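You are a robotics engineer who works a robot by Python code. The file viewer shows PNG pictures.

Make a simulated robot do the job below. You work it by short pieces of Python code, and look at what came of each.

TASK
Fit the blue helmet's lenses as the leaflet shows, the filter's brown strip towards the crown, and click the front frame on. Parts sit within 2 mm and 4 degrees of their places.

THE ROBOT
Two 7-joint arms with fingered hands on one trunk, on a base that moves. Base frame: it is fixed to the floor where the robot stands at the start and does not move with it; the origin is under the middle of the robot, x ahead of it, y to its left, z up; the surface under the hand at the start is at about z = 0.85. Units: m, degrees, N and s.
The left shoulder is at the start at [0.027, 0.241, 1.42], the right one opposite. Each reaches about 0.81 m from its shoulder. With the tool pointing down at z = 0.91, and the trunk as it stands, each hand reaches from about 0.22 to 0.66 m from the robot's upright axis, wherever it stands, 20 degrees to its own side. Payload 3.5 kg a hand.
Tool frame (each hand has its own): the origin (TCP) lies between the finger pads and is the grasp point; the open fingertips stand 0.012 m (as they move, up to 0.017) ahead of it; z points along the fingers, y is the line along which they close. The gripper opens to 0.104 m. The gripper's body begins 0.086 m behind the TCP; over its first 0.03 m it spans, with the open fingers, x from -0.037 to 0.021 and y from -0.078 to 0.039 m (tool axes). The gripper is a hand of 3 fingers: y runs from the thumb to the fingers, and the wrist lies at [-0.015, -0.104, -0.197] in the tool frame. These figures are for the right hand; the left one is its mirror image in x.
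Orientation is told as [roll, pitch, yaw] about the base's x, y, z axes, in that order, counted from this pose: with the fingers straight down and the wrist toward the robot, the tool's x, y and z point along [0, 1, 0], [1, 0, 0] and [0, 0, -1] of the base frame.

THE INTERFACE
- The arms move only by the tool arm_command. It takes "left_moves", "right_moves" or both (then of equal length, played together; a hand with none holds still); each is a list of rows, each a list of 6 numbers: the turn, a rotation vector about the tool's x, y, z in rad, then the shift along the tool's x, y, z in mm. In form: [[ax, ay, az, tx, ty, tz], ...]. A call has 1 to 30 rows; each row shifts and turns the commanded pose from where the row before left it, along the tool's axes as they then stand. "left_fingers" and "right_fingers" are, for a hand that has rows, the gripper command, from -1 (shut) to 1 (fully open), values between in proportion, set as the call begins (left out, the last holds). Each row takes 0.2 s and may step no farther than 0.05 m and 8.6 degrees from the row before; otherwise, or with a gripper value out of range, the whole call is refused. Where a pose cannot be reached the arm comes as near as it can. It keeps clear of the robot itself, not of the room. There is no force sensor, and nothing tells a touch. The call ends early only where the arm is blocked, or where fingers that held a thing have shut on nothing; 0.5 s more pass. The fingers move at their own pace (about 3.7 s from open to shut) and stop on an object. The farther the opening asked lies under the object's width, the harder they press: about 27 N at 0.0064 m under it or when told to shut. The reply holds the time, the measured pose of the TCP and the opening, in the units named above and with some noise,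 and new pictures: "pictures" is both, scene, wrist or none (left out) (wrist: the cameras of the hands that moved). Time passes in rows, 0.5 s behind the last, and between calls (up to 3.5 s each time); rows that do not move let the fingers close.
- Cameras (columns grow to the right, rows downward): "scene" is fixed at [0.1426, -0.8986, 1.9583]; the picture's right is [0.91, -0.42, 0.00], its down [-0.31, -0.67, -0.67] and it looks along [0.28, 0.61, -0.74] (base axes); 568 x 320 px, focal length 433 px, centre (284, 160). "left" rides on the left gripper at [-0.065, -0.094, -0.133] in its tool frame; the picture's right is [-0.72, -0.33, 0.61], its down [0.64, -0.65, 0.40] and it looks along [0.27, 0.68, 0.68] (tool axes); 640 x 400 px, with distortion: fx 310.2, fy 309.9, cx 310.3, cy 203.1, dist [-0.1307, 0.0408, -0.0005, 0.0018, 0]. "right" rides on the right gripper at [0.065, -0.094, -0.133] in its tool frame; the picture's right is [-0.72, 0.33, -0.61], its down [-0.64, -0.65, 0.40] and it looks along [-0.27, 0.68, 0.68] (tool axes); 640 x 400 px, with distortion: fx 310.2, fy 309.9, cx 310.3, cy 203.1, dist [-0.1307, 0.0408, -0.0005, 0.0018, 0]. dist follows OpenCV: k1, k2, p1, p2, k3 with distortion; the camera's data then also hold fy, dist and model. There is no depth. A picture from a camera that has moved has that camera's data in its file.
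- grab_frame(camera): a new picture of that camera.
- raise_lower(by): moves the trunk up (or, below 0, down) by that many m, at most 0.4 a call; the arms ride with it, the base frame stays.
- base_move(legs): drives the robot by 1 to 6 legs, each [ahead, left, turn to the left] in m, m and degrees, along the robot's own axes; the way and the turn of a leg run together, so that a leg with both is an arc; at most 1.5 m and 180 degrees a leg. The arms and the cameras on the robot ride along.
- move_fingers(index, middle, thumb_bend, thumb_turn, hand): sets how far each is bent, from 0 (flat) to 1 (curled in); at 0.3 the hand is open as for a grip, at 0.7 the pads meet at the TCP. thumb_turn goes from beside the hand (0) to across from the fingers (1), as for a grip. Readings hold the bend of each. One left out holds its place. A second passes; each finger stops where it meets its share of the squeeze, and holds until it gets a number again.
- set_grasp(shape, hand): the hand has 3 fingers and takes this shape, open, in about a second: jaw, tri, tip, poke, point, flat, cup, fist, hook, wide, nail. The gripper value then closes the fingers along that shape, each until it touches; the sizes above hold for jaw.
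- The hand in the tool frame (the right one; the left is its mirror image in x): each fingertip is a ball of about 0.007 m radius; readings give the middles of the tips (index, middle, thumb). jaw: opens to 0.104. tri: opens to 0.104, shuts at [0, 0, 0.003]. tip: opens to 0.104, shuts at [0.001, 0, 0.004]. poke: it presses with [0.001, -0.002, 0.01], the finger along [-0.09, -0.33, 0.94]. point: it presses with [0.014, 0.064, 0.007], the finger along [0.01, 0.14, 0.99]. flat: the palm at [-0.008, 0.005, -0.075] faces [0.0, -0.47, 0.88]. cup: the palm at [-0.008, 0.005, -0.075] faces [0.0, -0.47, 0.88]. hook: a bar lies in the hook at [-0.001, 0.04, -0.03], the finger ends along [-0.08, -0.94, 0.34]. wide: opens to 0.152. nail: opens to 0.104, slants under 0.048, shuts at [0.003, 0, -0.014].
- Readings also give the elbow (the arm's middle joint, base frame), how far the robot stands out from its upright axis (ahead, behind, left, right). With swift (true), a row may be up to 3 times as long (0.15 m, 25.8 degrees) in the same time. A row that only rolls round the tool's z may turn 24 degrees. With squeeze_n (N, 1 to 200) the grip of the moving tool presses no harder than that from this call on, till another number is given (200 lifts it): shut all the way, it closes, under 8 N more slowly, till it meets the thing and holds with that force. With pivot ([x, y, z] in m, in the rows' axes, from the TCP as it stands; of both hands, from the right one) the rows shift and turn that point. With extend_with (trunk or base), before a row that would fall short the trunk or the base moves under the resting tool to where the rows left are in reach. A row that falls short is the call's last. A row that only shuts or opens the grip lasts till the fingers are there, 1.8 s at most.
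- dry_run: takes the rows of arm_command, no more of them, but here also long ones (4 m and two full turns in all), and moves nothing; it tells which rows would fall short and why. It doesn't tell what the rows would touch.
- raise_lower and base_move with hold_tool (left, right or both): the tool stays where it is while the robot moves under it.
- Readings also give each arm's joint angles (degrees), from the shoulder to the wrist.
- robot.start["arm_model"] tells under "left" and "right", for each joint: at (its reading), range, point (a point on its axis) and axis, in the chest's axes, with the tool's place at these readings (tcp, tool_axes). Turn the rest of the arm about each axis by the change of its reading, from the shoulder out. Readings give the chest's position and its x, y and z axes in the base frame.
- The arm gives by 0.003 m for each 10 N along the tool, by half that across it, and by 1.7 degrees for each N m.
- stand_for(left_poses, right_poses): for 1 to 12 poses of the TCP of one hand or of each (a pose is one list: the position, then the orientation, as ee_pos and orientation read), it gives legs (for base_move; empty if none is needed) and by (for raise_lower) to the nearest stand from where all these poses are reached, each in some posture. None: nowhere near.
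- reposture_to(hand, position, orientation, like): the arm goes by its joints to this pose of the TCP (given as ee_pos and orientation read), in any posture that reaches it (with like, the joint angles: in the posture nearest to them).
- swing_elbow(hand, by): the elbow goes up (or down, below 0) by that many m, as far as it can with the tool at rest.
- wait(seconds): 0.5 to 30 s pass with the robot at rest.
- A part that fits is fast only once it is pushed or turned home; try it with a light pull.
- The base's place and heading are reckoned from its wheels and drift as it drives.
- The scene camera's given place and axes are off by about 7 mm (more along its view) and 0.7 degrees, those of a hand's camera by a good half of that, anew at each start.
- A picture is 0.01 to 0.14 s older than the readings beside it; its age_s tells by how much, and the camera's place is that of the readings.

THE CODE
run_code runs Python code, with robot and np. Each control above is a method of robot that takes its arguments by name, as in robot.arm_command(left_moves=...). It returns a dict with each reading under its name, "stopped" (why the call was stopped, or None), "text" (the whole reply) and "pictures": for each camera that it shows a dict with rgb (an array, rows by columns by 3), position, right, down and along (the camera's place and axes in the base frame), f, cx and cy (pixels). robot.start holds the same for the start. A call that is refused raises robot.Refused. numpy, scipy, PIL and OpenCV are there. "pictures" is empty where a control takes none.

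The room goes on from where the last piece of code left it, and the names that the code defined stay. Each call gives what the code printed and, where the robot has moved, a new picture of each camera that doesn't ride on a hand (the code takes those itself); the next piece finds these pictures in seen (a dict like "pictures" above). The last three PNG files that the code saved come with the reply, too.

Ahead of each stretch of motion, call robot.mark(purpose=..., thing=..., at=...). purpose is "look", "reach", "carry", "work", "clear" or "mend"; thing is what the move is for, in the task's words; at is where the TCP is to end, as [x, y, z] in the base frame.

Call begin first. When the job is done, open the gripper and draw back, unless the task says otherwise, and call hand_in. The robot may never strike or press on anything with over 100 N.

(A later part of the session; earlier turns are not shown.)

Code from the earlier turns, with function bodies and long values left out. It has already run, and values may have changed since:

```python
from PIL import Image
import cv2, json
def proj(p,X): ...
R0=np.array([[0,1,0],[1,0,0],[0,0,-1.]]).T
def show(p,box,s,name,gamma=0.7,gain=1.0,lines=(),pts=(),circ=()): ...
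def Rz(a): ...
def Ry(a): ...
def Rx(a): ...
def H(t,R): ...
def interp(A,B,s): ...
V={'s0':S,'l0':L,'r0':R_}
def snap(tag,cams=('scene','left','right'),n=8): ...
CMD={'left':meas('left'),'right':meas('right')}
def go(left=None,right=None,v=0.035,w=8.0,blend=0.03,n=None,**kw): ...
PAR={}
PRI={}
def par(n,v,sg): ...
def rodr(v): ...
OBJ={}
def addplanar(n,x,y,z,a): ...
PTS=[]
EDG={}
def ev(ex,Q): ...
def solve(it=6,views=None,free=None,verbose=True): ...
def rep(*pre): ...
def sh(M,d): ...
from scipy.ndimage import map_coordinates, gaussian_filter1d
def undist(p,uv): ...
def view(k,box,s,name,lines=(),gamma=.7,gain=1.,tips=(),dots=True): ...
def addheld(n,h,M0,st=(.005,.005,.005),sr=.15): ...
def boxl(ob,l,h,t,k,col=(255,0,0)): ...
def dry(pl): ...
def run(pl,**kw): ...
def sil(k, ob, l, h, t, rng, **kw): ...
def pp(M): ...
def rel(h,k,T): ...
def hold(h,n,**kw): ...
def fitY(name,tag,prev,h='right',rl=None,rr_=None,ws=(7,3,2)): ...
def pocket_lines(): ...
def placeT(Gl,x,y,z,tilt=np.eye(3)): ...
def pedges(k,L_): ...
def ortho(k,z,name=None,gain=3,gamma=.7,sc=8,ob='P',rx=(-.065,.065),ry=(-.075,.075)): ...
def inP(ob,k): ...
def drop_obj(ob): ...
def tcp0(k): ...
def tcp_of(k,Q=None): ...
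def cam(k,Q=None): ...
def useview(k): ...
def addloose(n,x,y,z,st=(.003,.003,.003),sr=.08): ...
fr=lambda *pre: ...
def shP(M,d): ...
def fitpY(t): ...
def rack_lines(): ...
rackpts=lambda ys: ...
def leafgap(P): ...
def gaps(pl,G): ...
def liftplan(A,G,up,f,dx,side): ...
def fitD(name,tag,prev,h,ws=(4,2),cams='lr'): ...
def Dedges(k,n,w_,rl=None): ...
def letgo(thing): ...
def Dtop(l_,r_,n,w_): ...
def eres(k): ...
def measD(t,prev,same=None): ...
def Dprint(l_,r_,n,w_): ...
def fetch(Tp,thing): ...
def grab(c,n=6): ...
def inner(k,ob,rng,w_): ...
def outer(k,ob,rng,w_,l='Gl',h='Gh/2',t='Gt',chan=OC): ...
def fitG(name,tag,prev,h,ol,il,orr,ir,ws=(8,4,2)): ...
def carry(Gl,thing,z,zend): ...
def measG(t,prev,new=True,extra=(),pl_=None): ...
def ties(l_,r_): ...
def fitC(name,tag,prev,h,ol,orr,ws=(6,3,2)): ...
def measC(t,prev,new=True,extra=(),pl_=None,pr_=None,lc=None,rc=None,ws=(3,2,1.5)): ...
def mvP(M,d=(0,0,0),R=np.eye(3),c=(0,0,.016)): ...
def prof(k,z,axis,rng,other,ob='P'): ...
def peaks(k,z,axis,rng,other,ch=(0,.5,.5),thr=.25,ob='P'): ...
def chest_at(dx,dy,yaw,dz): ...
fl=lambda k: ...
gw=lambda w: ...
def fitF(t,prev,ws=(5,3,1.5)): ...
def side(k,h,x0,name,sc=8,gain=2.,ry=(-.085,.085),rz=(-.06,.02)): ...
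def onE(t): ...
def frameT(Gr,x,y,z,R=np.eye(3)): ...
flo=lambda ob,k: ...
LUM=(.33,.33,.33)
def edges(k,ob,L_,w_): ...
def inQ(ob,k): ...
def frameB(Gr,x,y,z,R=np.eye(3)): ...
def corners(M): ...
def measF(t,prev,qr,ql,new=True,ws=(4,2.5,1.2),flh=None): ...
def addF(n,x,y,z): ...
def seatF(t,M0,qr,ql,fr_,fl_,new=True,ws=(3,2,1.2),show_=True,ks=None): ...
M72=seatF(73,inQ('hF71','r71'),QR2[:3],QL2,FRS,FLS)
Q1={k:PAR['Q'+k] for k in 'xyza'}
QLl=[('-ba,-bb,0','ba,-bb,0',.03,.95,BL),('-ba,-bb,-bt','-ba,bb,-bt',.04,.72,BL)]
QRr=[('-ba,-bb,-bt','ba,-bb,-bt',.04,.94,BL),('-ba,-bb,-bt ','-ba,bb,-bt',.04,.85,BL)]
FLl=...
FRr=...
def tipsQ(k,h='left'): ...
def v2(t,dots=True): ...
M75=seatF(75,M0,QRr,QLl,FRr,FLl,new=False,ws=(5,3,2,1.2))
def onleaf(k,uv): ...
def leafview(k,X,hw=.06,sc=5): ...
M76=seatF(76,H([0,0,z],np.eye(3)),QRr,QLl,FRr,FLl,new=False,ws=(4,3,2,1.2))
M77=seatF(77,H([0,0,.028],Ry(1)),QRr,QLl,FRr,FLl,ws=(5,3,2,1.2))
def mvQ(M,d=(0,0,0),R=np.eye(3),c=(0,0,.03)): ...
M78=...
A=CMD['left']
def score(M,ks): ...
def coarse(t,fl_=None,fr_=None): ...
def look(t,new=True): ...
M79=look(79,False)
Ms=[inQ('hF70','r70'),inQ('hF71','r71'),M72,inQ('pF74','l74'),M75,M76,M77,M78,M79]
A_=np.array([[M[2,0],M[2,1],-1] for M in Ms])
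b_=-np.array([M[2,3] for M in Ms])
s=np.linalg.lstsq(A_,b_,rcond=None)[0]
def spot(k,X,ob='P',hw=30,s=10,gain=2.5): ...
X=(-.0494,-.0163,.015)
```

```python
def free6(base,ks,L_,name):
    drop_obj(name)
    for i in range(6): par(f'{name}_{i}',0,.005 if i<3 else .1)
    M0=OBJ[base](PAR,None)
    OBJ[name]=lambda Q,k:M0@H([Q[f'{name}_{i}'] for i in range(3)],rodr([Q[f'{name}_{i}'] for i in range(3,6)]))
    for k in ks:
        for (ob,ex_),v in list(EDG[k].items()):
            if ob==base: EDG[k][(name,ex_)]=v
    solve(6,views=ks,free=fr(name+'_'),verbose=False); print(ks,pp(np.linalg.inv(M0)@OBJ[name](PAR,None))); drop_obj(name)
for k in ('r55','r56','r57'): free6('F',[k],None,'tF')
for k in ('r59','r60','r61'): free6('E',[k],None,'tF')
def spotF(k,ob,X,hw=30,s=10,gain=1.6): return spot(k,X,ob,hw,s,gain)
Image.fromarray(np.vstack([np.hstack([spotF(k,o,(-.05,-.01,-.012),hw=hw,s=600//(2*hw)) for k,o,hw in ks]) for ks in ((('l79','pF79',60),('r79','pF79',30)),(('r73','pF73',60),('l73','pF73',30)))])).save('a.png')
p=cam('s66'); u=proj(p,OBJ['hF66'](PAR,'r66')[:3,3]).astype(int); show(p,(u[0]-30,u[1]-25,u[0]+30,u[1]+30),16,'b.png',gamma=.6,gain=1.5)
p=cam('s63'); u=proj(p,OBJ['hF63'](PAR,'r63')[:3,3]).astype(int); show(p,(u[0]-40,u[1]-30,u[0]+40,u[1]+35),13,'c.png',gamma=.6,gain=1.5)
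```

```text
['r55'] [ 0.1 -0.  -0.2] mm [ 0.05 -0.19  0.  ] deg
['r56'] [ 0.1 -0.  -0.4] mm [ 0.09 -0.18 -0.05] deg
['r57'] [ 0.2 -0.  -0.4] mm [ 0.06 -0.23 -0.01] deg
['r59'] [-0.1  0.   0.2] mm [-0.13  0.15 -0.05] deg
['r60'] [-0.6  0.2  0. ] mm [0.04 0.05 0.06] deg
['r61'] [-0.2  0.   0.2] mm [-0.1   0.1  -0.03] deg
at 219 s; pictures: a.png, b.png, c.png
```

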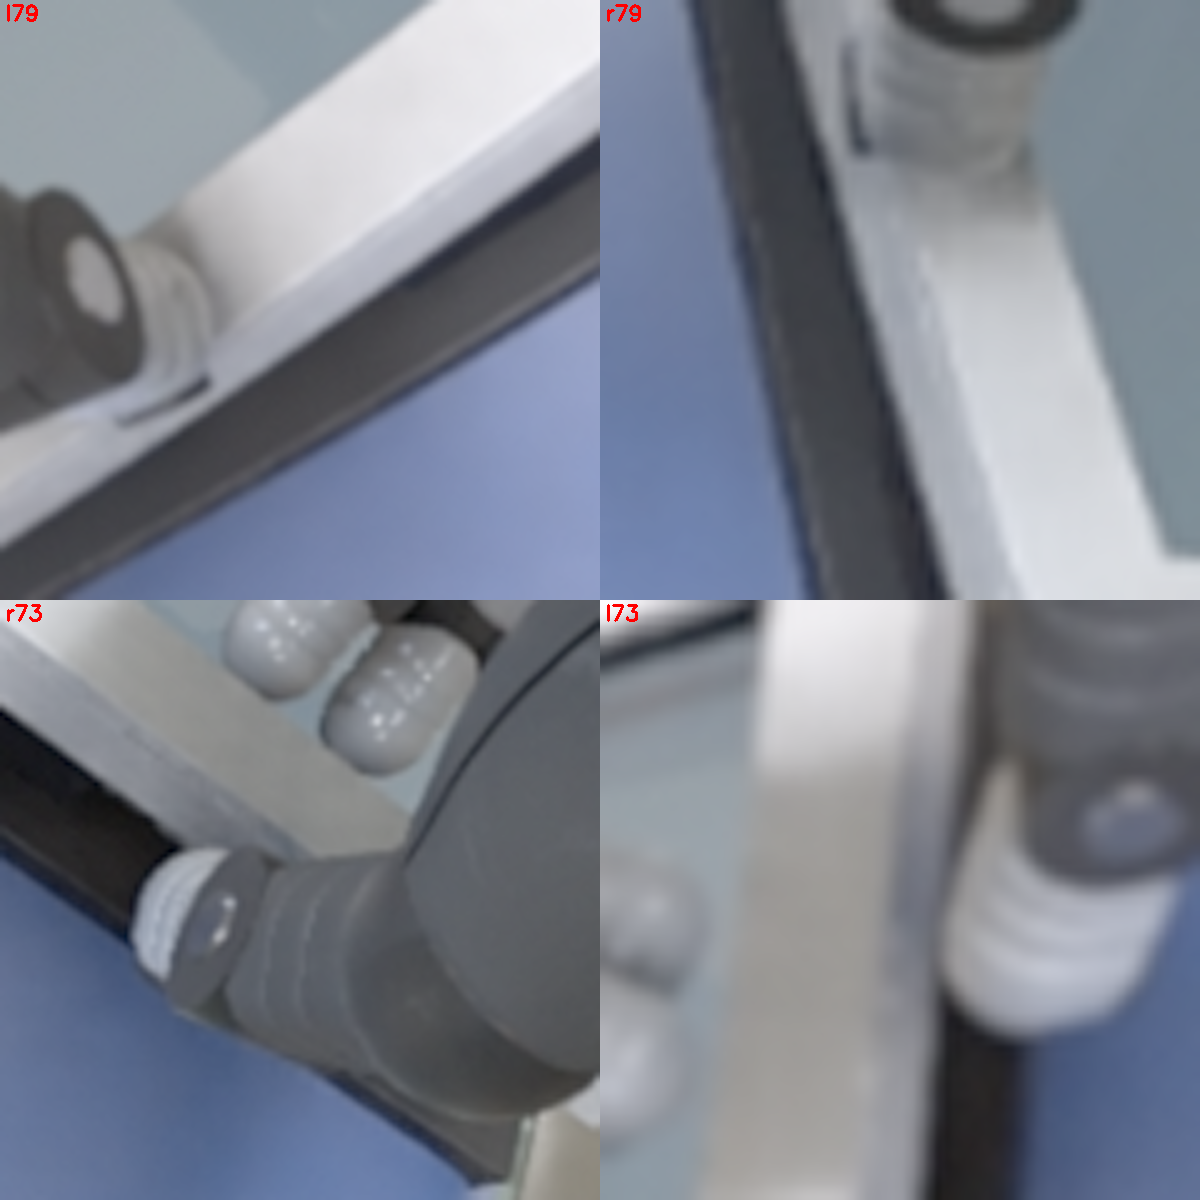

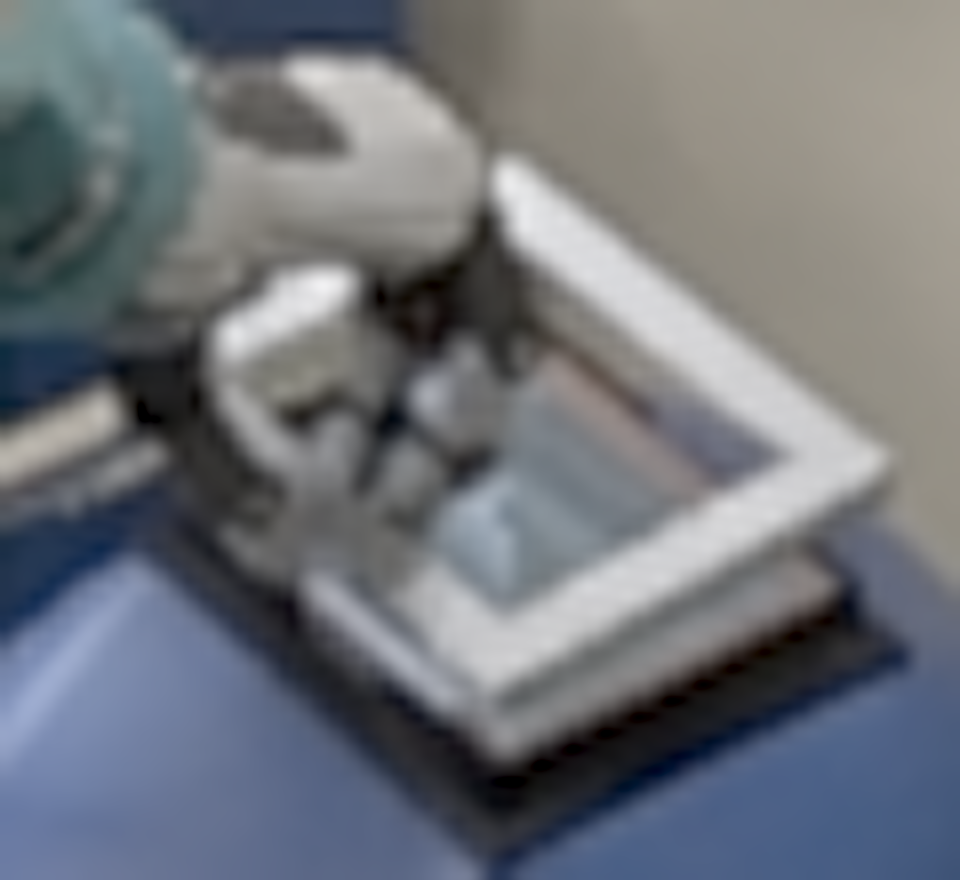

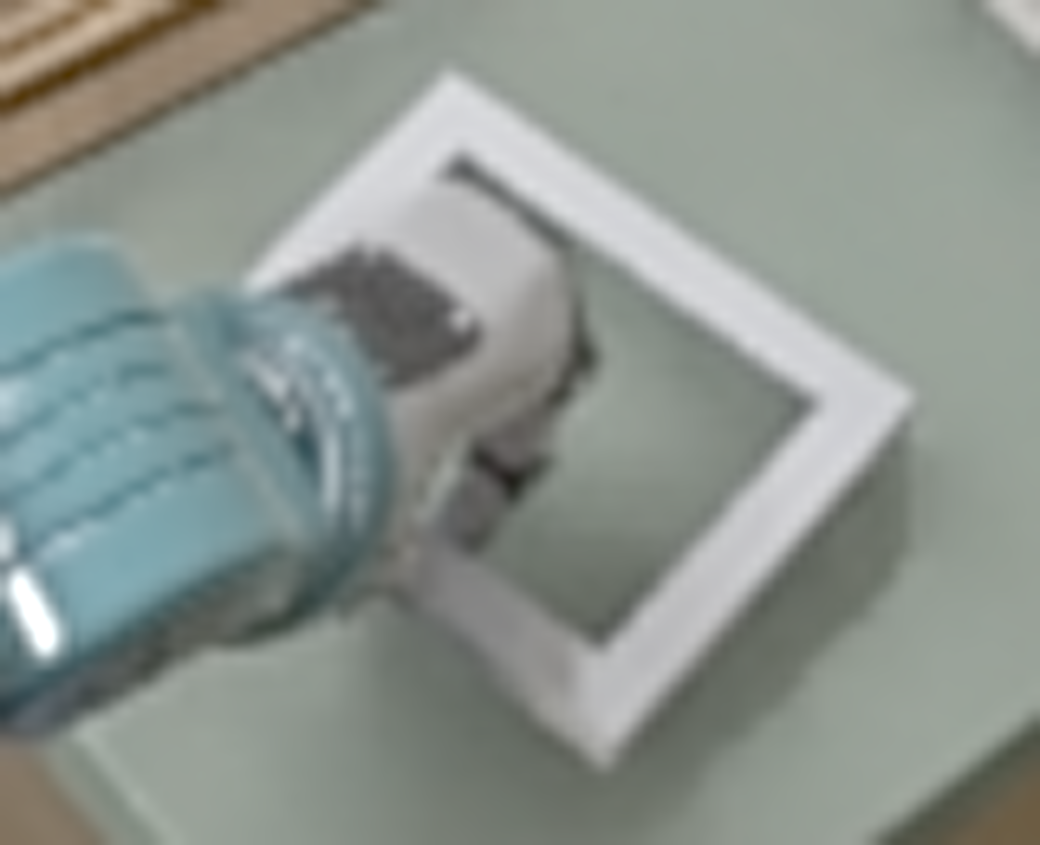

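```python
import copy,time
PARbak=dict(PAR); EDGbak=copy.deepcopy(EDG); PRIbak=dict(PRI)
for k in EDG:
    for (ob,ex_) in EDG[k]:
        if ob=='P' and 'ba' in ex_ and k in ('l15','l16','l25','r16','r25','l55','s0','r0','l0','l1','r1'): print(k,ex_,np.round((np.linalg.inv(OBJ['P'](PAR,None))@np.r_[cam(k)['position'],1])[:3],2))
print([(x[0],x[2]) for x in PTS if x[1]=='P'])
print({k:(round(PAR[k]*1000,2),round(PRI[k][0]*1000,2),round(PRI[k][1]*1000,2)) for k in PAR if k.startswith(('c_','m_','left','right','cl','cr')) or k in('ba','bb','oa','ob','wh','fa','fb','fi','fj','fh')})
```

```text
l15 [(-ba,-bb,0),(ba,-bb,0)] [-0.11 -0.05  0.19]
l16 [(-ba,-bb,0),(ba,-bb,0)] [-0.11 -0.06  0.15]
r16 [(-ba,-bb,0),(-ba,bb,0)] [-0.12 -0.25  0.3 ]
l25 [(-ba,-bb,0),(ba,-bb,0)] [-0.1  -0.06  0.17]
l25 [(-ba,-bb,0),(-ba,bb,0)] [-0.1  -0.06  0.17]
r25 [(-ba,-bb,0),(-ba,bb,0)] [-0.1  -0.26  0.32]
l55 [(-ba,-bb,0),(ba,-bb,0)] [-0.1  -0.01  0.24]
l55 [(-ba,-bb,0),(-ba,bb,0)] [-0.1  -0.01  0.24]
[('r2', '-oa,ob,wh'), ('r2', '-oa,-ob,wh'), ('r2', '-oa,-ob,0'), ('r2', '-oa,nw,wh'), ('r2', '-oa,nw,0'), ('r2', '-oa,-nw,wh'), ('r2', '-ba,bb,0'), ('r2', '-ba,-bb,0'), ('r2', 'oa,nw,wh'), ('r2', 'oa,-nw,wh'), ('l0', 'oa,ob,wh'), ('l0', 'oa,-ob,wh'), ('l0', '-oa,ob,wh'), ('l0', '-oa,-ob,wh'), ('l0', 'ba,-bb,0'), ('l0', '-ba,-bb,0'), ('l0', '-ba,bb,0'), ('l0', '-oa,nw,wh'), ('l0', '-oa,-nw,wh'), ('l0', '-oa,nw,0'), ('l0', '-oa,-nw,0'), ('l0', 'oa-wt,nw,0'), ('l0', 'oa-wt,-nw,0'), ('s1', 'oa,ob,wh'), ('s1', 'ba,-bb,0'), ('s1', '-ba,-bb,0'), ('s1', '-oa,-ob,wh'), ('s1', '-oa,ob,wh'), ('r5', '-oa,ob,wh'), ('r5', '-oa,-ob,wh'), ('r5', '-oa,-ob,0'), ('r5', '-oa,nw,wh'), ('r5', '-oa,nw,0'), ('r5', '-oa,-nw,wh'), ('r5', '-ba,bb,0'), ('r5', '-ba,-bb,0'), ('r5', 'oa,nw,wh'), ('r5', 'oa,-nw,wh'), ('r5', '-oa+wt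,ob-wt,wh'), ('r5', 'oa-wt,ob-wt,0'), ('r5', 'oa-wt,ob-wt,wh'), ('l5', 'oa,ob,wh'), ('l5', 'oa,-ob,wh'), ('l5', 'oa,-nw,wh'), ('l5', 'oa,nw,wh'), ('l5', 'ba,-bb,0'), ('l5', '-oa,-ob,wh'), ('l5', '-oa,-nw,wh'), ('l5', '-oa,nw,wh'), ('l5', '-oa,nw,0'), ('l5', '-oa,-nw,0'), ('l5', '-ba,-bb,0'), ('l15', 'w0,wy,-rd'), ('l15', 'w0,-wy,-rd'), ('l15', 'oa,-ob,wh'), ('l15', 'ba,-bb,0'), ('l15', '-oa,-ob,wh'), ('l15', '-oa,-ob,0'), ('l15', '-oa,-nw,wh'), ('l15', '-oa,-nw,0'), ('l15', '-oa,nw,wh'), ('l15', '-oa+wt,nw,wh'), ('l15', '-oa,nw,0'), ('l15', '-oa+wt,ob-wt,wh'), ('l15', '-oa+wt,-ob+wt,wh'), ('r14', 'oa,ob,wh'), ('r14', 'oa-wt,ob-wt,wh'), ('r14', 'oa-wt,ob-wt,0'), ('r14', 'oa-wt,nw,0'), ('r14', 'oa-wt,-nw,wh'), ('r14', 'oa-wt,-nw,0'), ('r14', 'oa-wt,-ob+wt,wh'), ('r14', 'rx,ry,0'), ('r14', 'w1,wy,-rd')]
{'m_scene0': (1.1, 0.0, 7.0), 'm_scene1': (4.16, 0.0, 7.0), 'm_scene2': (-9.32, 0.0, 7.0), 'm_scene3': (-3.94, 0.0, 12.0), 'm_scene4': (-4.16, 0.0, 12.0), 'm_scene5': (3.8, 0.0, 12.0), 'm_left0': (-0.44, 0.0, 3.0), 'm_left1': (1.44, 0.0, 3.0), 'm_left2': (-1.85, 0.0, 3.0), 'm_left3': (2.12, 0.0, 6.0), 'm_left4': (-2.14, 0.0, 6.0), 'm_left5': (-9.44, 0.0, 6.0), 'm_right0': (3.86, 0.0, 3.0), 'm_right1': (-0.65, 0.0, 3.0), 'm_right2': (-4.04, 0.0, 3.0), 'm_right3': (-4.8, 0.0, 6.0), 'm_right4': (-2.69, 0.0, 6.0), 'm_right5': (2.01, 0.0, 6.0), 'oa': (49.39, 49.5, 10.0), 'ob': (59.56, 59.5, 10.0), 'wh': (14.39, 15.0, 10.0), 'ba': (57.8, 56.0, 10.0), 'bb': (66.38, 66.0, 10.0), 'fa': (53.71, 53.0, 10.0), 'fb': (63.57, 66.0, 10.0), 'fi': (39.84, 38.0, 10.0), 'fj': (49.53, 50.0, 10.0), 'fh': (11.57, 10.0, 3.0)}
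at 219 s; pictures: none, as the robot has not moved
```

```python
for k in EDG:
    for key in list(EDG[k]):
        ob,ex_=key
        if ob=='P' and ex_.replace(' ','')=='[(-ba,-bb,0),(-ba,bb,0)]':
            EDG[k][(ob,ex_.replace(',0',',-bt'))]=EDG[k].pop(key)
PTSbak=list(PTS); PTS[:]=[x for x in PTS if not (x[1]=='P' and 'ba' in x[2])]
# pocket pose per session, common height
addplanar('Q1',Q1['x'],Q1['y'],Q1['z'],np.degrees(Q1['a']))
def Qf(Q,k):
    n_='Q1' if k is not None and k[1:].isdigit() and 66<=int(k[1:])<=73 else 'Q'
    return H([Q[n_+'x'],Q[n_+'y'],Q['Pz']],Rz(np.degrees(Q[n_+'a'])))
OBJ['Q']=Qf; OBJ['pF74']=OBJ['pF73']
ks=[f'{h}{t}' for t in (15,16,25,26,38,39,48,50,53,54,66,67,68,69,70,71,73,74,75,76,77,78,79) for h in 'lr']+['r2','r5','r14','l5','l55','r55','r56','r57','r59','r60','r61','r63']
ks=[k for k in ks if k in V and (EDG.get(k) or any(x[0]==k for x in PTS))]
t0=time.time()
solve(6,views=ks,free=lambda n:n.startswith(('v_','Q','P','F','E','hF','pF','f','gC','gG','gD','gY')) or n in('ba','bb','bt','oa','ob','wh','wt','nw'))
print(time.time()-t0); rep('Q','P','F','E','f','ba','bb','bt','oa','ob','wh','wt','nw')
for nme,k in (('hF67','r67'),('hF69','r69'),('hF70','r70'),('hF71','r71'),('pF73','r73'),('pF75','r75'),('pF76','r76'),('pF77','r77'),('pF78','r78'),('pF79','r79')): print(nme,pp(inQ(nme,k)),{a:list(map(float,b)) for a,b in corners(inQ(nme,k)).items()})
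print(pp(inP('gD27','l27')))
```

```text
{'l15': 0.86, 'r15': 0.33, 'l16': 0.61, 'r16': 0.42, 'l25': 0.47, 'r25': 0.22, 'l26': 0.41, 'r26': 0.24, 'l38': 0.65, 'r38': 0.48, 'l39': 0.84, 'r39': 0.52, 'l48': 0.41, 'r48': 0.31, 'l50': 0.47, 'r50': 0.47, 'l53': 0.36, 'r53': 0.27, 'l54': 0.44, 'r54': 0.1, 'l66': 0.38, 'r66': 0.38, 'l67': 0.36, 'r67': 0.38, 'l68': 0.35, 'r68': 0.36, 'l69': 0.33, 'r69': 0.44, 'l70': 0.33, 'r70': 0.43, 'l71': 0.34, 'r71': 0.41, 'l73': 0.47, 'r73': 0.47, 'l74': 0.18, 'r74': 0.38, 'l75': 0.16, 'r75': 0.22, 'l76': 0.18, 'r76': 0.26, 'l77': 0.21, 'r77': 0.21, 'l78': 0.34, 'r78': 0.21, 'l79': 0.27, 'r79': 0.25, 'r2': 0.87, 'r5': 0.73, 'r14': 0.39, 'l5': 1.1, 'l55': 0.32, 'r55': 0.19, 'r56': 0.21, 'r57': 0.22, 'r59': 0.27, 'r60': 0.17, 'r61': 0.18, 'r63': 0.12}
1.829803705215454
Px=586.0±0.1  Py=162.0±0.2  Pz=974.7±0.2  Pa=221.0±0.6  Fx=498.0±0.2  Fy=-371.8±0.2  Fz=861.8±0.4  Fa=388.1±1.1  oa=49.5±0.1  ob=59.6±0.1  wt=4.2±0.0  wh=14.4±0.1  ba=56.5±0.1  bb=66.3±0.1  nw=16.3±0.2  fa=53.9±0.1  fb=63.8±0.1  fi=40.0±0.1  fj=49.6±0.1  fh=11.8±0.1  ft=2.7±0.2  Ex=486.8±0.4  Ey=-376.2±0.4  Ez=862.2±0.2  Ea=404.5±1.3  Qx=585.7±0.2  Qy=162.1±0.2  Qz=974.1±0.5  Qa=224.1±0.7  bt=6.2±0.2  Q1x=585.9±0.2  Q1y=163.7±0.2  Q1z=974.7±0.0  Q1a=222.3±0.7
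hF67 [ 3.2 -1.1 31.1] mm [-0.19  4.18 -0.73] deg {'FL': [3.0, -1.8, 15.2], 'FR': [1.3, -1.8, 15.7], 'NL': [3.3, -0.4, 23.1], 'NR': [1.6, -0.4, 23.6]}
hF69 [ 3.3 -0.4 25.7] mm [0.75 4.08 0.24] deg {'FL': [2.1, -0.1, 11.0], 'FR': [2.6, -0.0, 9.3], 'NL': [2.3, -0.6, 18.6], 'NR': [2.8, -0.5, 17.0]}
hF70 [ 2.4 -0.1 24.3] mm [-0.2   3.56  0.08] deg {'FL': [1.5, -0.1, 9.0], 'FR': [1.7, -0.1, 9.5], 'NL': [1.7, -0.2, 15.7], 'NR': [1.9, -0.2, 16.2]}
hF71 [ 2.6 -0.  23.6] mm [-0.2   4.46  0.05] deg {'FL': [1.4, -0.1, 7.4], 'FR': [1.6, -0.1, 7.9], 'NL': [1.8, -0.1, 15.8], 'NR': [1.9, -0.1, 16.3]}
pF73 [ 1.6  0.3 23.3] mm [-0.14  4.55  0.31] deg {'FL': [0.1, 0.6, 7.2], 'FR': [0.8, 0.6, 7.5], 'NL': [0.5, -0.0, 15.7], 'NR': [1.2, 0.0, 16.0]}
pF75 [ 0.9  0.3 26.8] mm [0.08 0.69 0.38] deg {'FL': [0.3, 0.7, 14.5], 'FR': [1.2, 0.7, 14.3], 'NL': [0.3, -0.0, 15.8], 'NR': [1.2, -0.0, 15.6]}
pF76 [ 1.1  0.3 26.2] mm [0.03 1.14 0.34] deg {'FL': [0.4, 0.7, 13.4], 'FR': [1.2, 0.7, 13.3], 'NL': [0.5, 0.0, 15.5], 'NR': [1.2, 0.0, 15.5]}
pF77 [ 1.2  0.4 23.3] mm [-1.34  4.4   0.29] deg {'FL': [-0.2, 0.4, 6.0], 'FR': [0.5, 0.4, 8.9], 'NL': [0.1, -0.1, 14.2], 'NR': [0.9, -0.1, 17.2]}
pF78 [ 0.7  0.8 24.5] mm [-4.24  2.08  0.34] deg {'FL': [-0.2, 0.0, 6.1], 'FR': [0.7, 0.4, 15.5], 'NL': [-0.1, -0.5, 10.0], 'NR': [0.8, -0.1, 19.4]}
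pF79 [ 0.8  1.4 24.6] mm [-5.5   1.12  0.41] deg {'FL': [0.0, 0.3, 5.8], 'FR': [1.0, 0.9, 18.0], 'NL': [0.0, -0.4, 7.9], 'NR': [1.1, 0.2, 20.1]}
[ 0.7 -0.5 16.3] mm [-2.46 -0.18 -0.57] deg
at 219 s; pictures: none, as the robot has not moved
```

```python
Qm=OBJ['Q'](PAR,None); Qi=np.linalg.inv(Qm)
A=CMD['left']
r=run({'left':[mvQ(A,[-.0005,-.0003,.0014]),mvQ(A,[-.0017,-.0009,.0019]),mvQ(A,[-.003,-.0016,.0019]),mvQ(A,[-.004,-.0022,.0019])]})
M80=look(80)
```

```text
4 rows: every row is in reach
t 220.1 stopped None
left [0.5821, 0.1609, 1.0135] [0.3, -4.6, 12.9] w 0.0801 bend [0.4, 0.4, 0.39, 0.99] q [43.1, 16.3, -40.1, 88.0, 5.5, -82.9, 49.2]
    tips [[-0.0053, 0.0461, 0.0039], [0.011, 0.045, 0.004], [-0.0002, -0.0448, 0.004]]
right [0.5949, -0.0382, 1.079] [-0.2, -0.1, 53.0] w 0.0252 bend [0.6, 0.61, 0.61, 1.0] q [77.5, 17.3, -74.5, 63.5, 78.8, -56.6, -11.0]
    tips [[0.0056, 0.0198, 0.0044], [-0.0115, 0.0202, 0.0034], [0.0008, -0.0216, 0.003]]
left err mm [1.1 2.1 1.8] deg [ 0.31 -0.03  0.17]
{'l80': 0.44, 'r80': 0.31}
in pocket [ 0.6  1.3 24.9] mm [-5.35  1.19  0.65] deg
{'FL': array([-0.4,  0.5,  6.1]), 'FR': array([ 1.1,  1.1, 18. ]), 'NL': array([-0.4, -0.6,  8.4]), 'NR': array([ 1.2, -0.1, 20.3])}
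[-4.5 -0.1 38.1] mm [ 0.32 -4.62 -0.07] deg [array([41.7, -5.5, 37.9]), array([40.6, 10.9, 37.8]), array([-48.9,  -0.2,  30.5])]
tilt 5.49
at 220 s; pictures: scene, a.png, b.png
```

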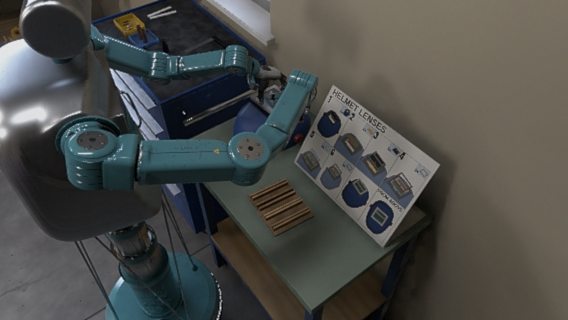

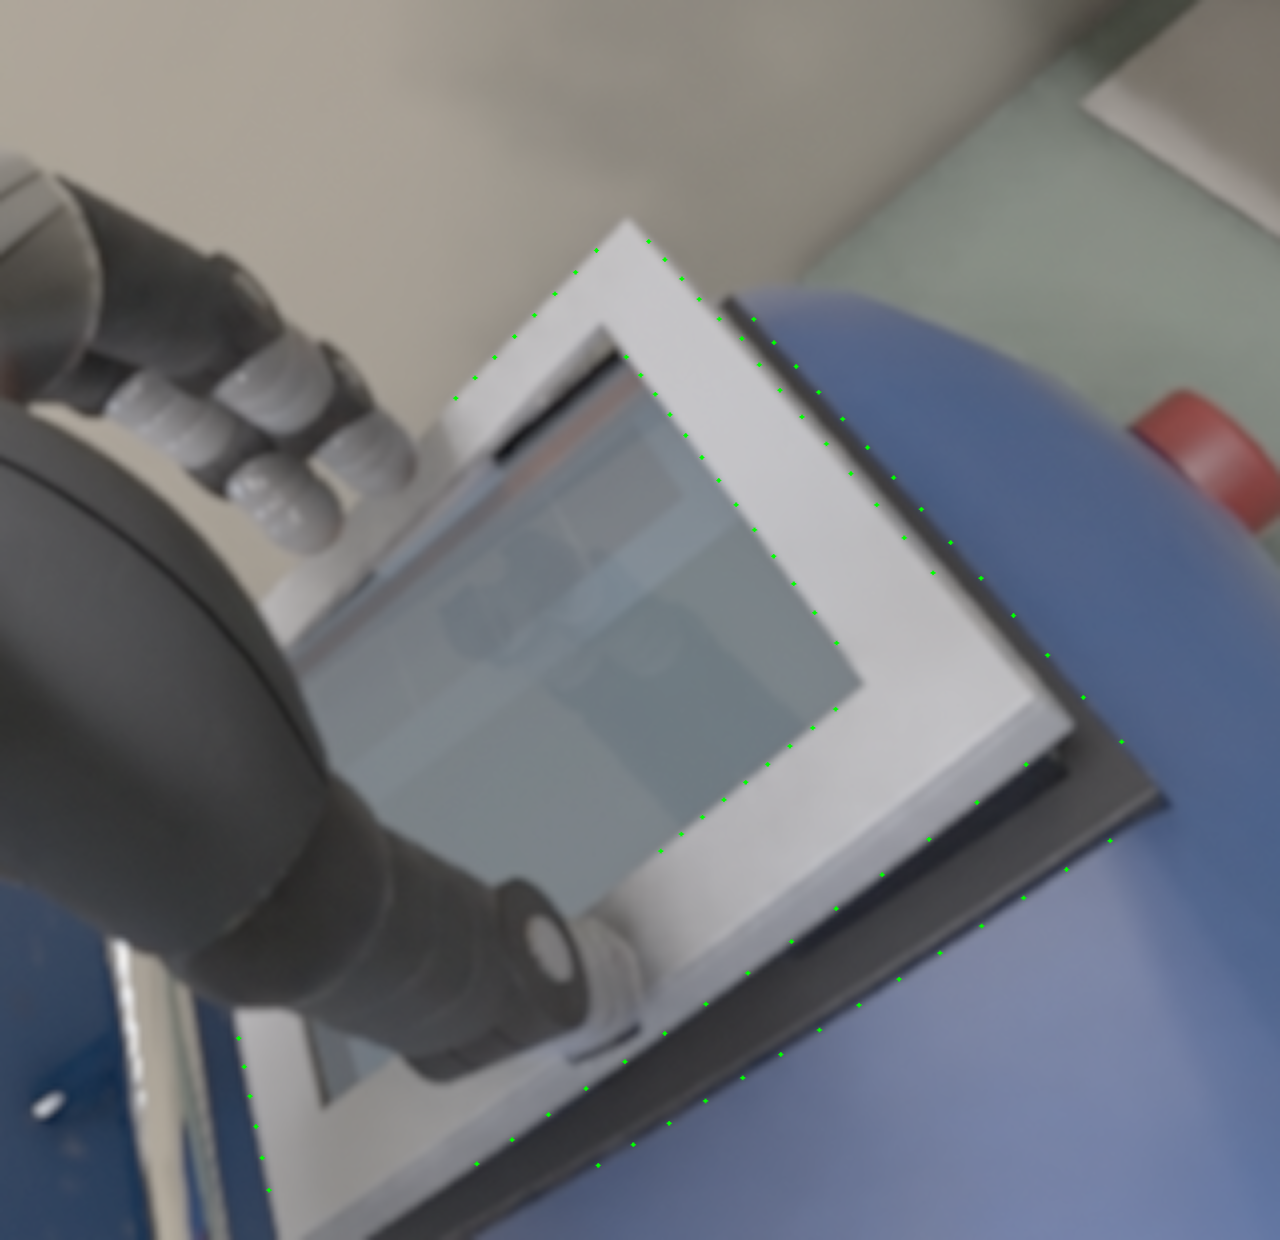

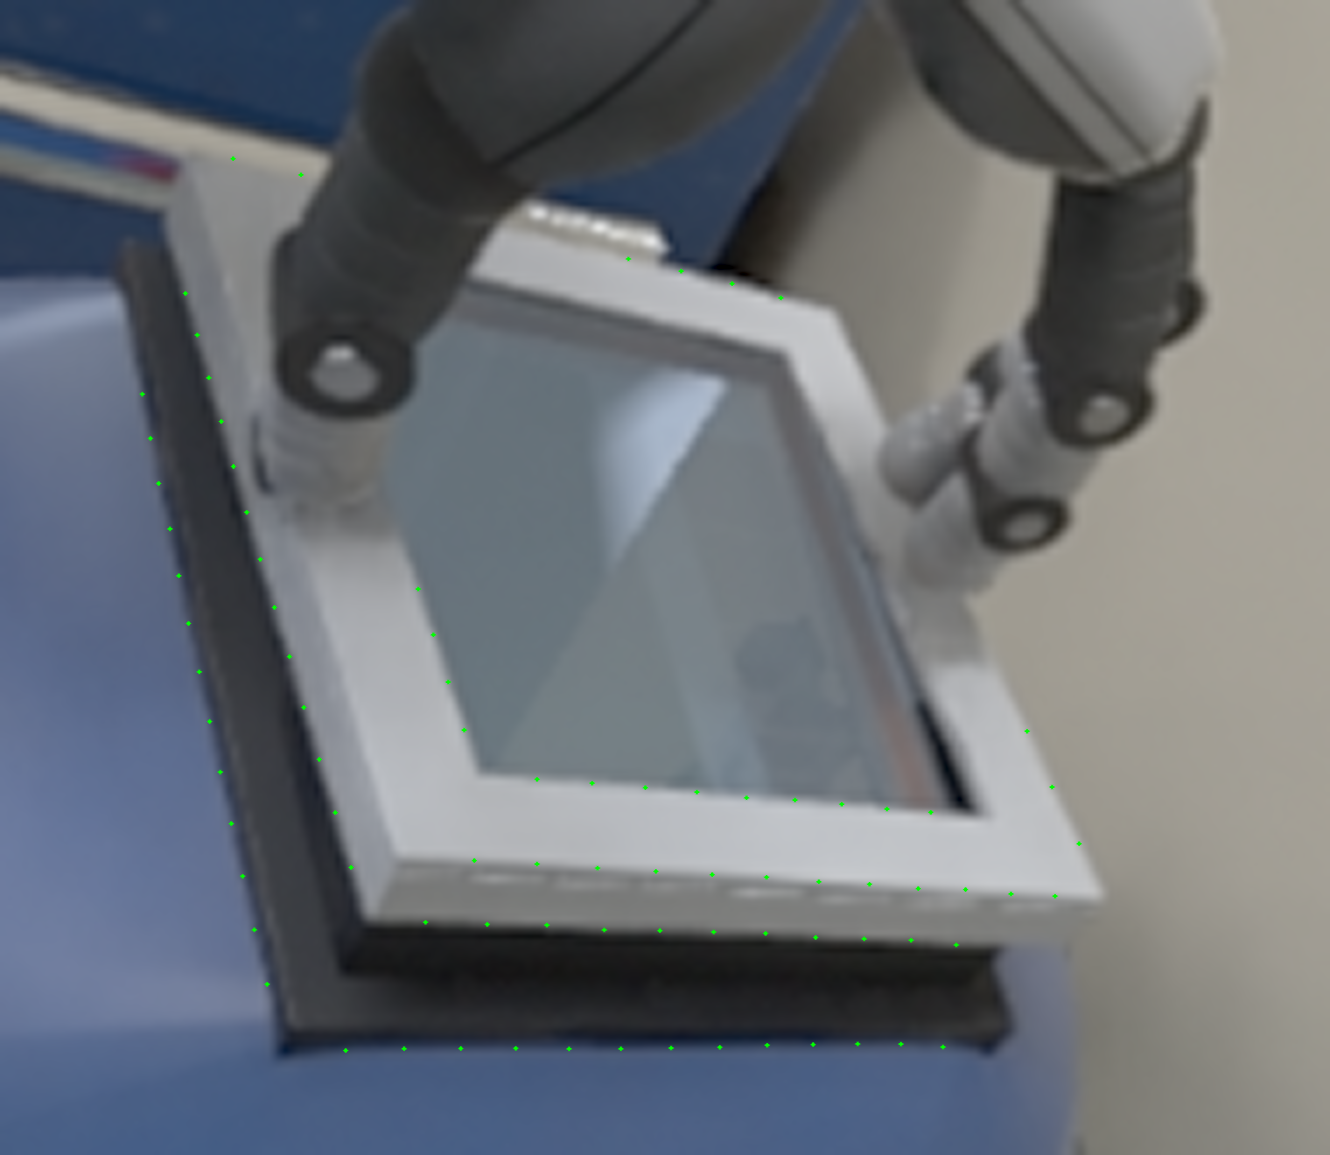

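```python
addplanar('Q2',PAR['Qx'],PAR['Qy'],PAR['Pz'],np.degrees(PAR['Qa']))
SES={}
def Qf(Q,k):
    t=int(k[1:]) if k is not None and k[1:].isdigit() else None
    n_=SES[t] if t in SES else (CURQ if t is None or t>=80 else 'Q1' if 66<=t<=73 else 'Q')
    return H([Q[n_+'x'],Q[n_+'y'],Q['Pz']],Rz(np.degrees(Q[n_+'a'])))
OBJ['Q']=Qf; CURQ='Q2'
def look(t,new=True,fl_=None,fr_=None,M0=None):
    global CURQ,Qm,Qi
    if new: snap(t,('left','right'))
    n_=f'U{t}'; addplanar(n_,PAR[CURQ+'x'],PAR[CURQ+'y'],PAR['Pz'],np.degrees(PAR[CURQ+'a'])); SES[t]=n_; CURQ=n_; ks=[f'l{t}',f'r{t}']
    for k in ks: useview(k); EDG[k]={}
    for w_ in (4,2):
        for k,L_ in zip(ks,(QLl,QRr)): edges(k,'Q',L_,w_)
        solve(3,views=ks,free=fr('v_',n_),verbose=False)
    import io,contextlib
    with contextlib.redirect_stdout(io.StringIO()): seatF(t,coarse(t,fl_,fr_) if M0 is None else M0,QRr,QLl,fr_ or FRr,fl_ or FLl,new=False)
    solve(4,views=ks,free=fr('v_',n_,f'pF{t}_')); M=inQ(f'pF{t}',ks[0]); Qm=OBJ['Q'](PAR,None); Qi=np.linalg.inv(Qm)
    print('helmet shift',pp(np.linalg.inv(OBJ['P'](PAR,None))@Qm)); print('frame',pp(M),{a:list(map(float,b)) for a,b in corners(M).items()}); tipsQ(ks[0]); v2(t); return M
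M80=look(80,False)
A=CMD['left']; Th=rel('left','l80',Qm@H([.025,-.022,.047],Ry(0)@R0))
r=run({'left':[sh(A,[0,0,.003]),sh(A,[0,0,.008])]+[interp(sh(A,[0,0,.011]),Th,s_) for s_ in (.1,.35,.65,.9,1)]})
M81=look(81)
```

```text
{'l80': 0.36, 'r80': 0.27}
helmet shift [ 0.  -1.1  0. ] mm [0.   0.   0.49] deg
frame [ 0.7  1.3 24.9] mm [-5.42  1.22  0.41] deg {'FL': [-0.1, 0.2, 6.0], 'FR': [0.9, 0.8, 18.0], 'NL': [-0.1, -0.4, 8.3], 'NR': [0.9, 0.2, 20.3]}
[-4.5 -0.1 38. ] mm [ 0.28 -4.62 -0.28] deg [array([41.8, -5.6, 37.8]), array([40.8, 10.7, 37.7]), array([-48.8,  -0. ,  30.4])]
7 rows: every row is in reach
t 222.0 stopped None
left [0.6161, 0.1421, 1.0208] [-0.1, 0.0, 12.7] w 0.0818 bend [0.4, 0.4, 0.38, 0.98] q [51.2, 9.9, -38.9, 72.7, 9.4, -81.1, 45.2]
    tips [[-0.0053, 0.0461, 0.0039], [0.011, 0.045, 0.004], [0.0005, -0.0482, 0.0037]]
right [0.5956, -0.0388, 1.0785] [-0.2, -0.1, 53.0] w 0.0252 bend [0.6, 0.61, 0.61, 1.0] q [77.5, 17.3, -74.5, 63.5, 78.8, -56.6, -11.0]
    tips [[0.0056, 0.0198, 0.0044], [-0.0115, 0.0202, 0.0034], [0.0008, -0.0216, 0.003]]
left err mm [ 1.5 -2.   0.1] deg [ 0.21 -0.08 -0.32]
{'l81': 0.35, 'r81': 0.39}
helmet shift [-0.4 -3.   0. ] mm [0.   0.   0.58] deg
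frame [ 1.6  1.2 22.5] mm [-1.15  4.03  0.29] deg {'FL': [0.2, 1.1, 5.7], 'FR': [1.0, 1.2, 8.2], 'NL': [0.5, 0.7, 13.3], 'NR': [1.3, 0.7, 15.8]}
[ 25.3 -22.7  45.1] mm [-0.09  0.03 -0.51] deg [array([ 71.3, -28.4,  41.2]), array([ 70.4, -12.1,  41.1]), array([-22.9, -21.8,  41.5])]
at 222 s; pictures: scene, a.png, b.png
```

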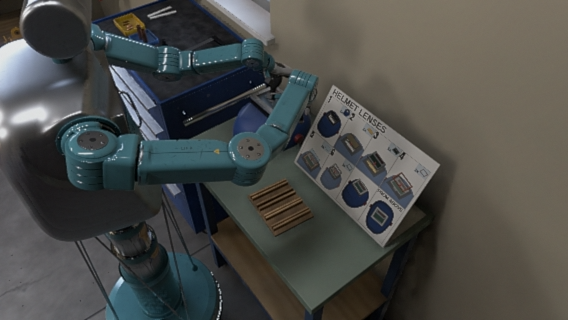

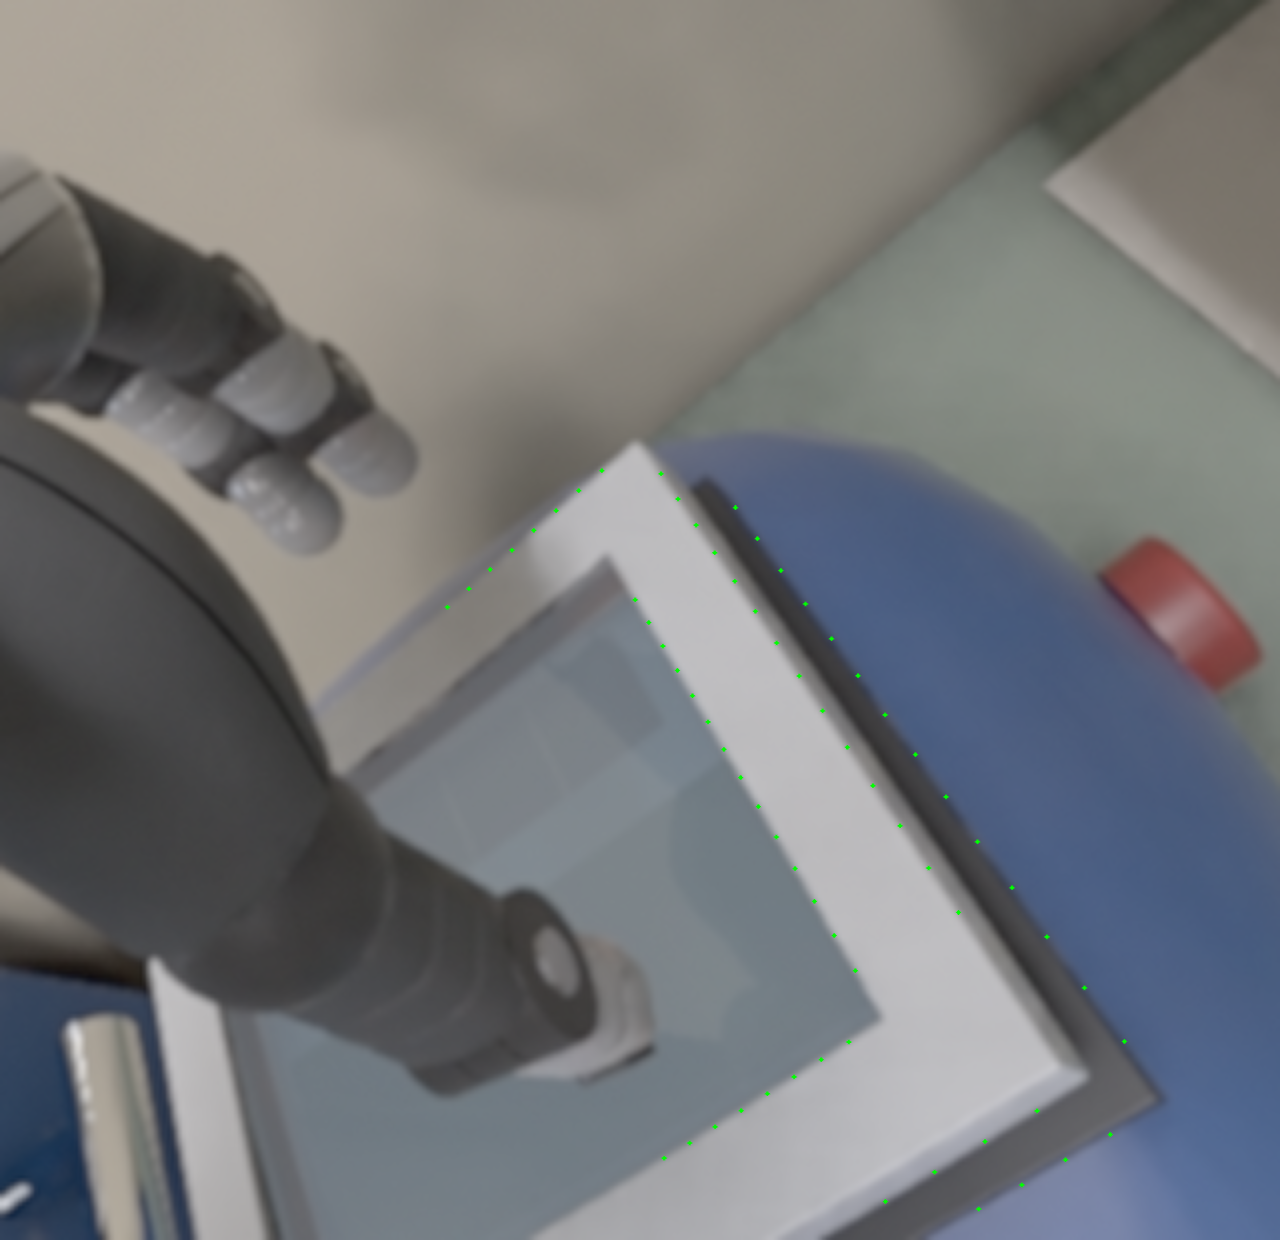

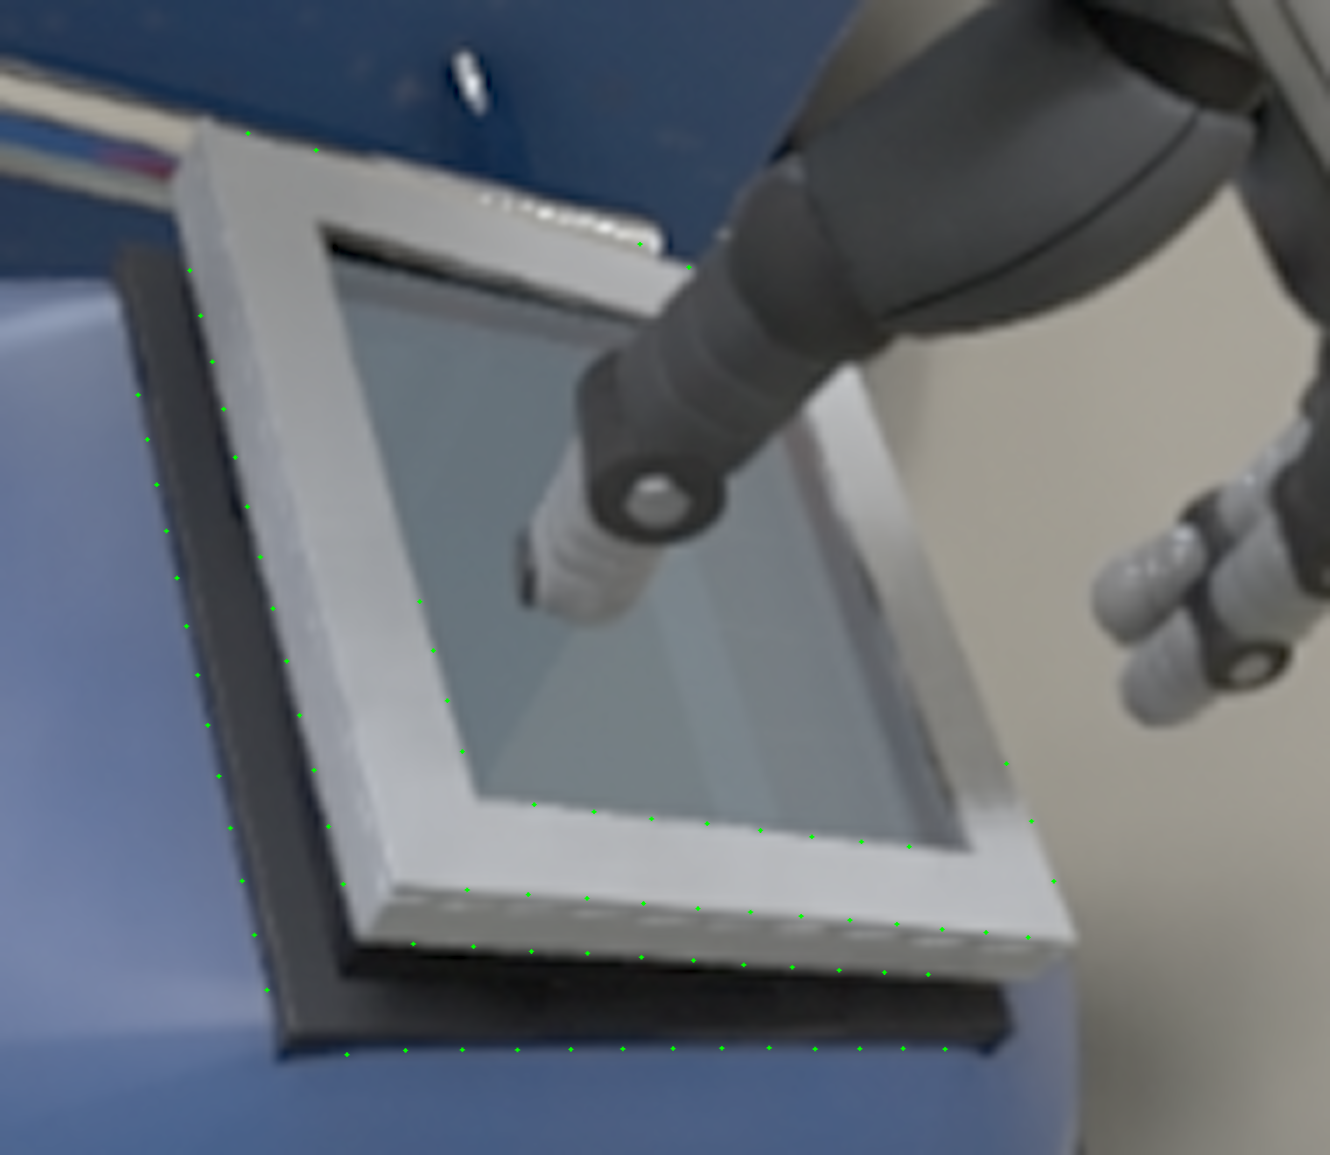

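```python
tipc=np.array([.0028,.0455,.004])
def byTips(x,y,z,pitch,loc=tipc): return Qm@H([x,y,z],Ry(pitch)@R0)@H(-np.array(loc),np.eye(3))
Ta=rel('left','l81',byTips(.0655,-.022,.0155,12))
robot.mark(purpose='mend',thing='front frame',at=[float(x) for x in byTips(.059,-.022,.0155,12)[:3,3]])
r=go(left=[Ta],n=6)
FL2=[('fa,-fb,0 ','-fa,-fb,0',.05,.85,LUM),('-fa,-fb,-fh','-fa,fb,-fh',.03,.8,LUM),('-fi,-fj,0','fi,-fj,0',.05,.9,LUM),('-fi,-fj,0 ','-fi,fj,0',.03,.2,LUM),('fa,-fb,0','fa,fb,0',.03,.18,LUM)]
FR3=[('fa,-fb,0','fa,fb,0',.02,.15,LUM)]+FRr[1:5]+[FRr[6]]
snap(82,('left','right')); useview('l82'); useview('r82'); SES[82]=CURQ; tipsQ('l82')
view('l82',(210,90,530,400),4,'a.png',gamma=.6,gain=1.1,lines=flo('pF81','l82')); view('r82',(120,10,310,175),7,'b.png',gamma=.6,gain=1.2,lines=flo('pF81','r82'))
```

```text
6 rows: every row is in reach
t 223.4 stopped None
left [0.6141, 0.1403, 1.0041] [0.1, 11.8, 13.7] w 0.0818 bend [0.4, 0.4, 0.38, 0.98] q [57.1, 5.5, -36.2, 57.3, 16.2, -83.0, 39.8]
    tips [[-0.0053, 0.0461, 0.0039], [0.011, 0.045, 0.004], [0.0005, -0.0482, 0.0037]]
right [0.5956, -0.0388, 1.0785] [-0.2, -0.1, 53.0] w 0.0252 bend [0.6, 0.61, 0.61, 1.0] q [77.5, 17.3, -74.5, 63.5, 78.8, -56.6, -11.0]
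    tips [[0.0056, 0.0198, 0.0044], [-0.0115, 0.0202, 0.0034], [0.0008, -0.0216, 0.003]]
left err mm [ 2.4 -0.9 -0.4] deg [ 0.35 -0.21  0.15]
[ 22.5 -24.2  29.2] mm [ 0.09 11.79  0.46] deg [array([ 66.9, -29.1,  15.9]), array([ 65.7, -12.8,  16.1]), array([-25.4, -24.1,  35.4])]
at 223 s; pictures: scene, a.png, b.png
```

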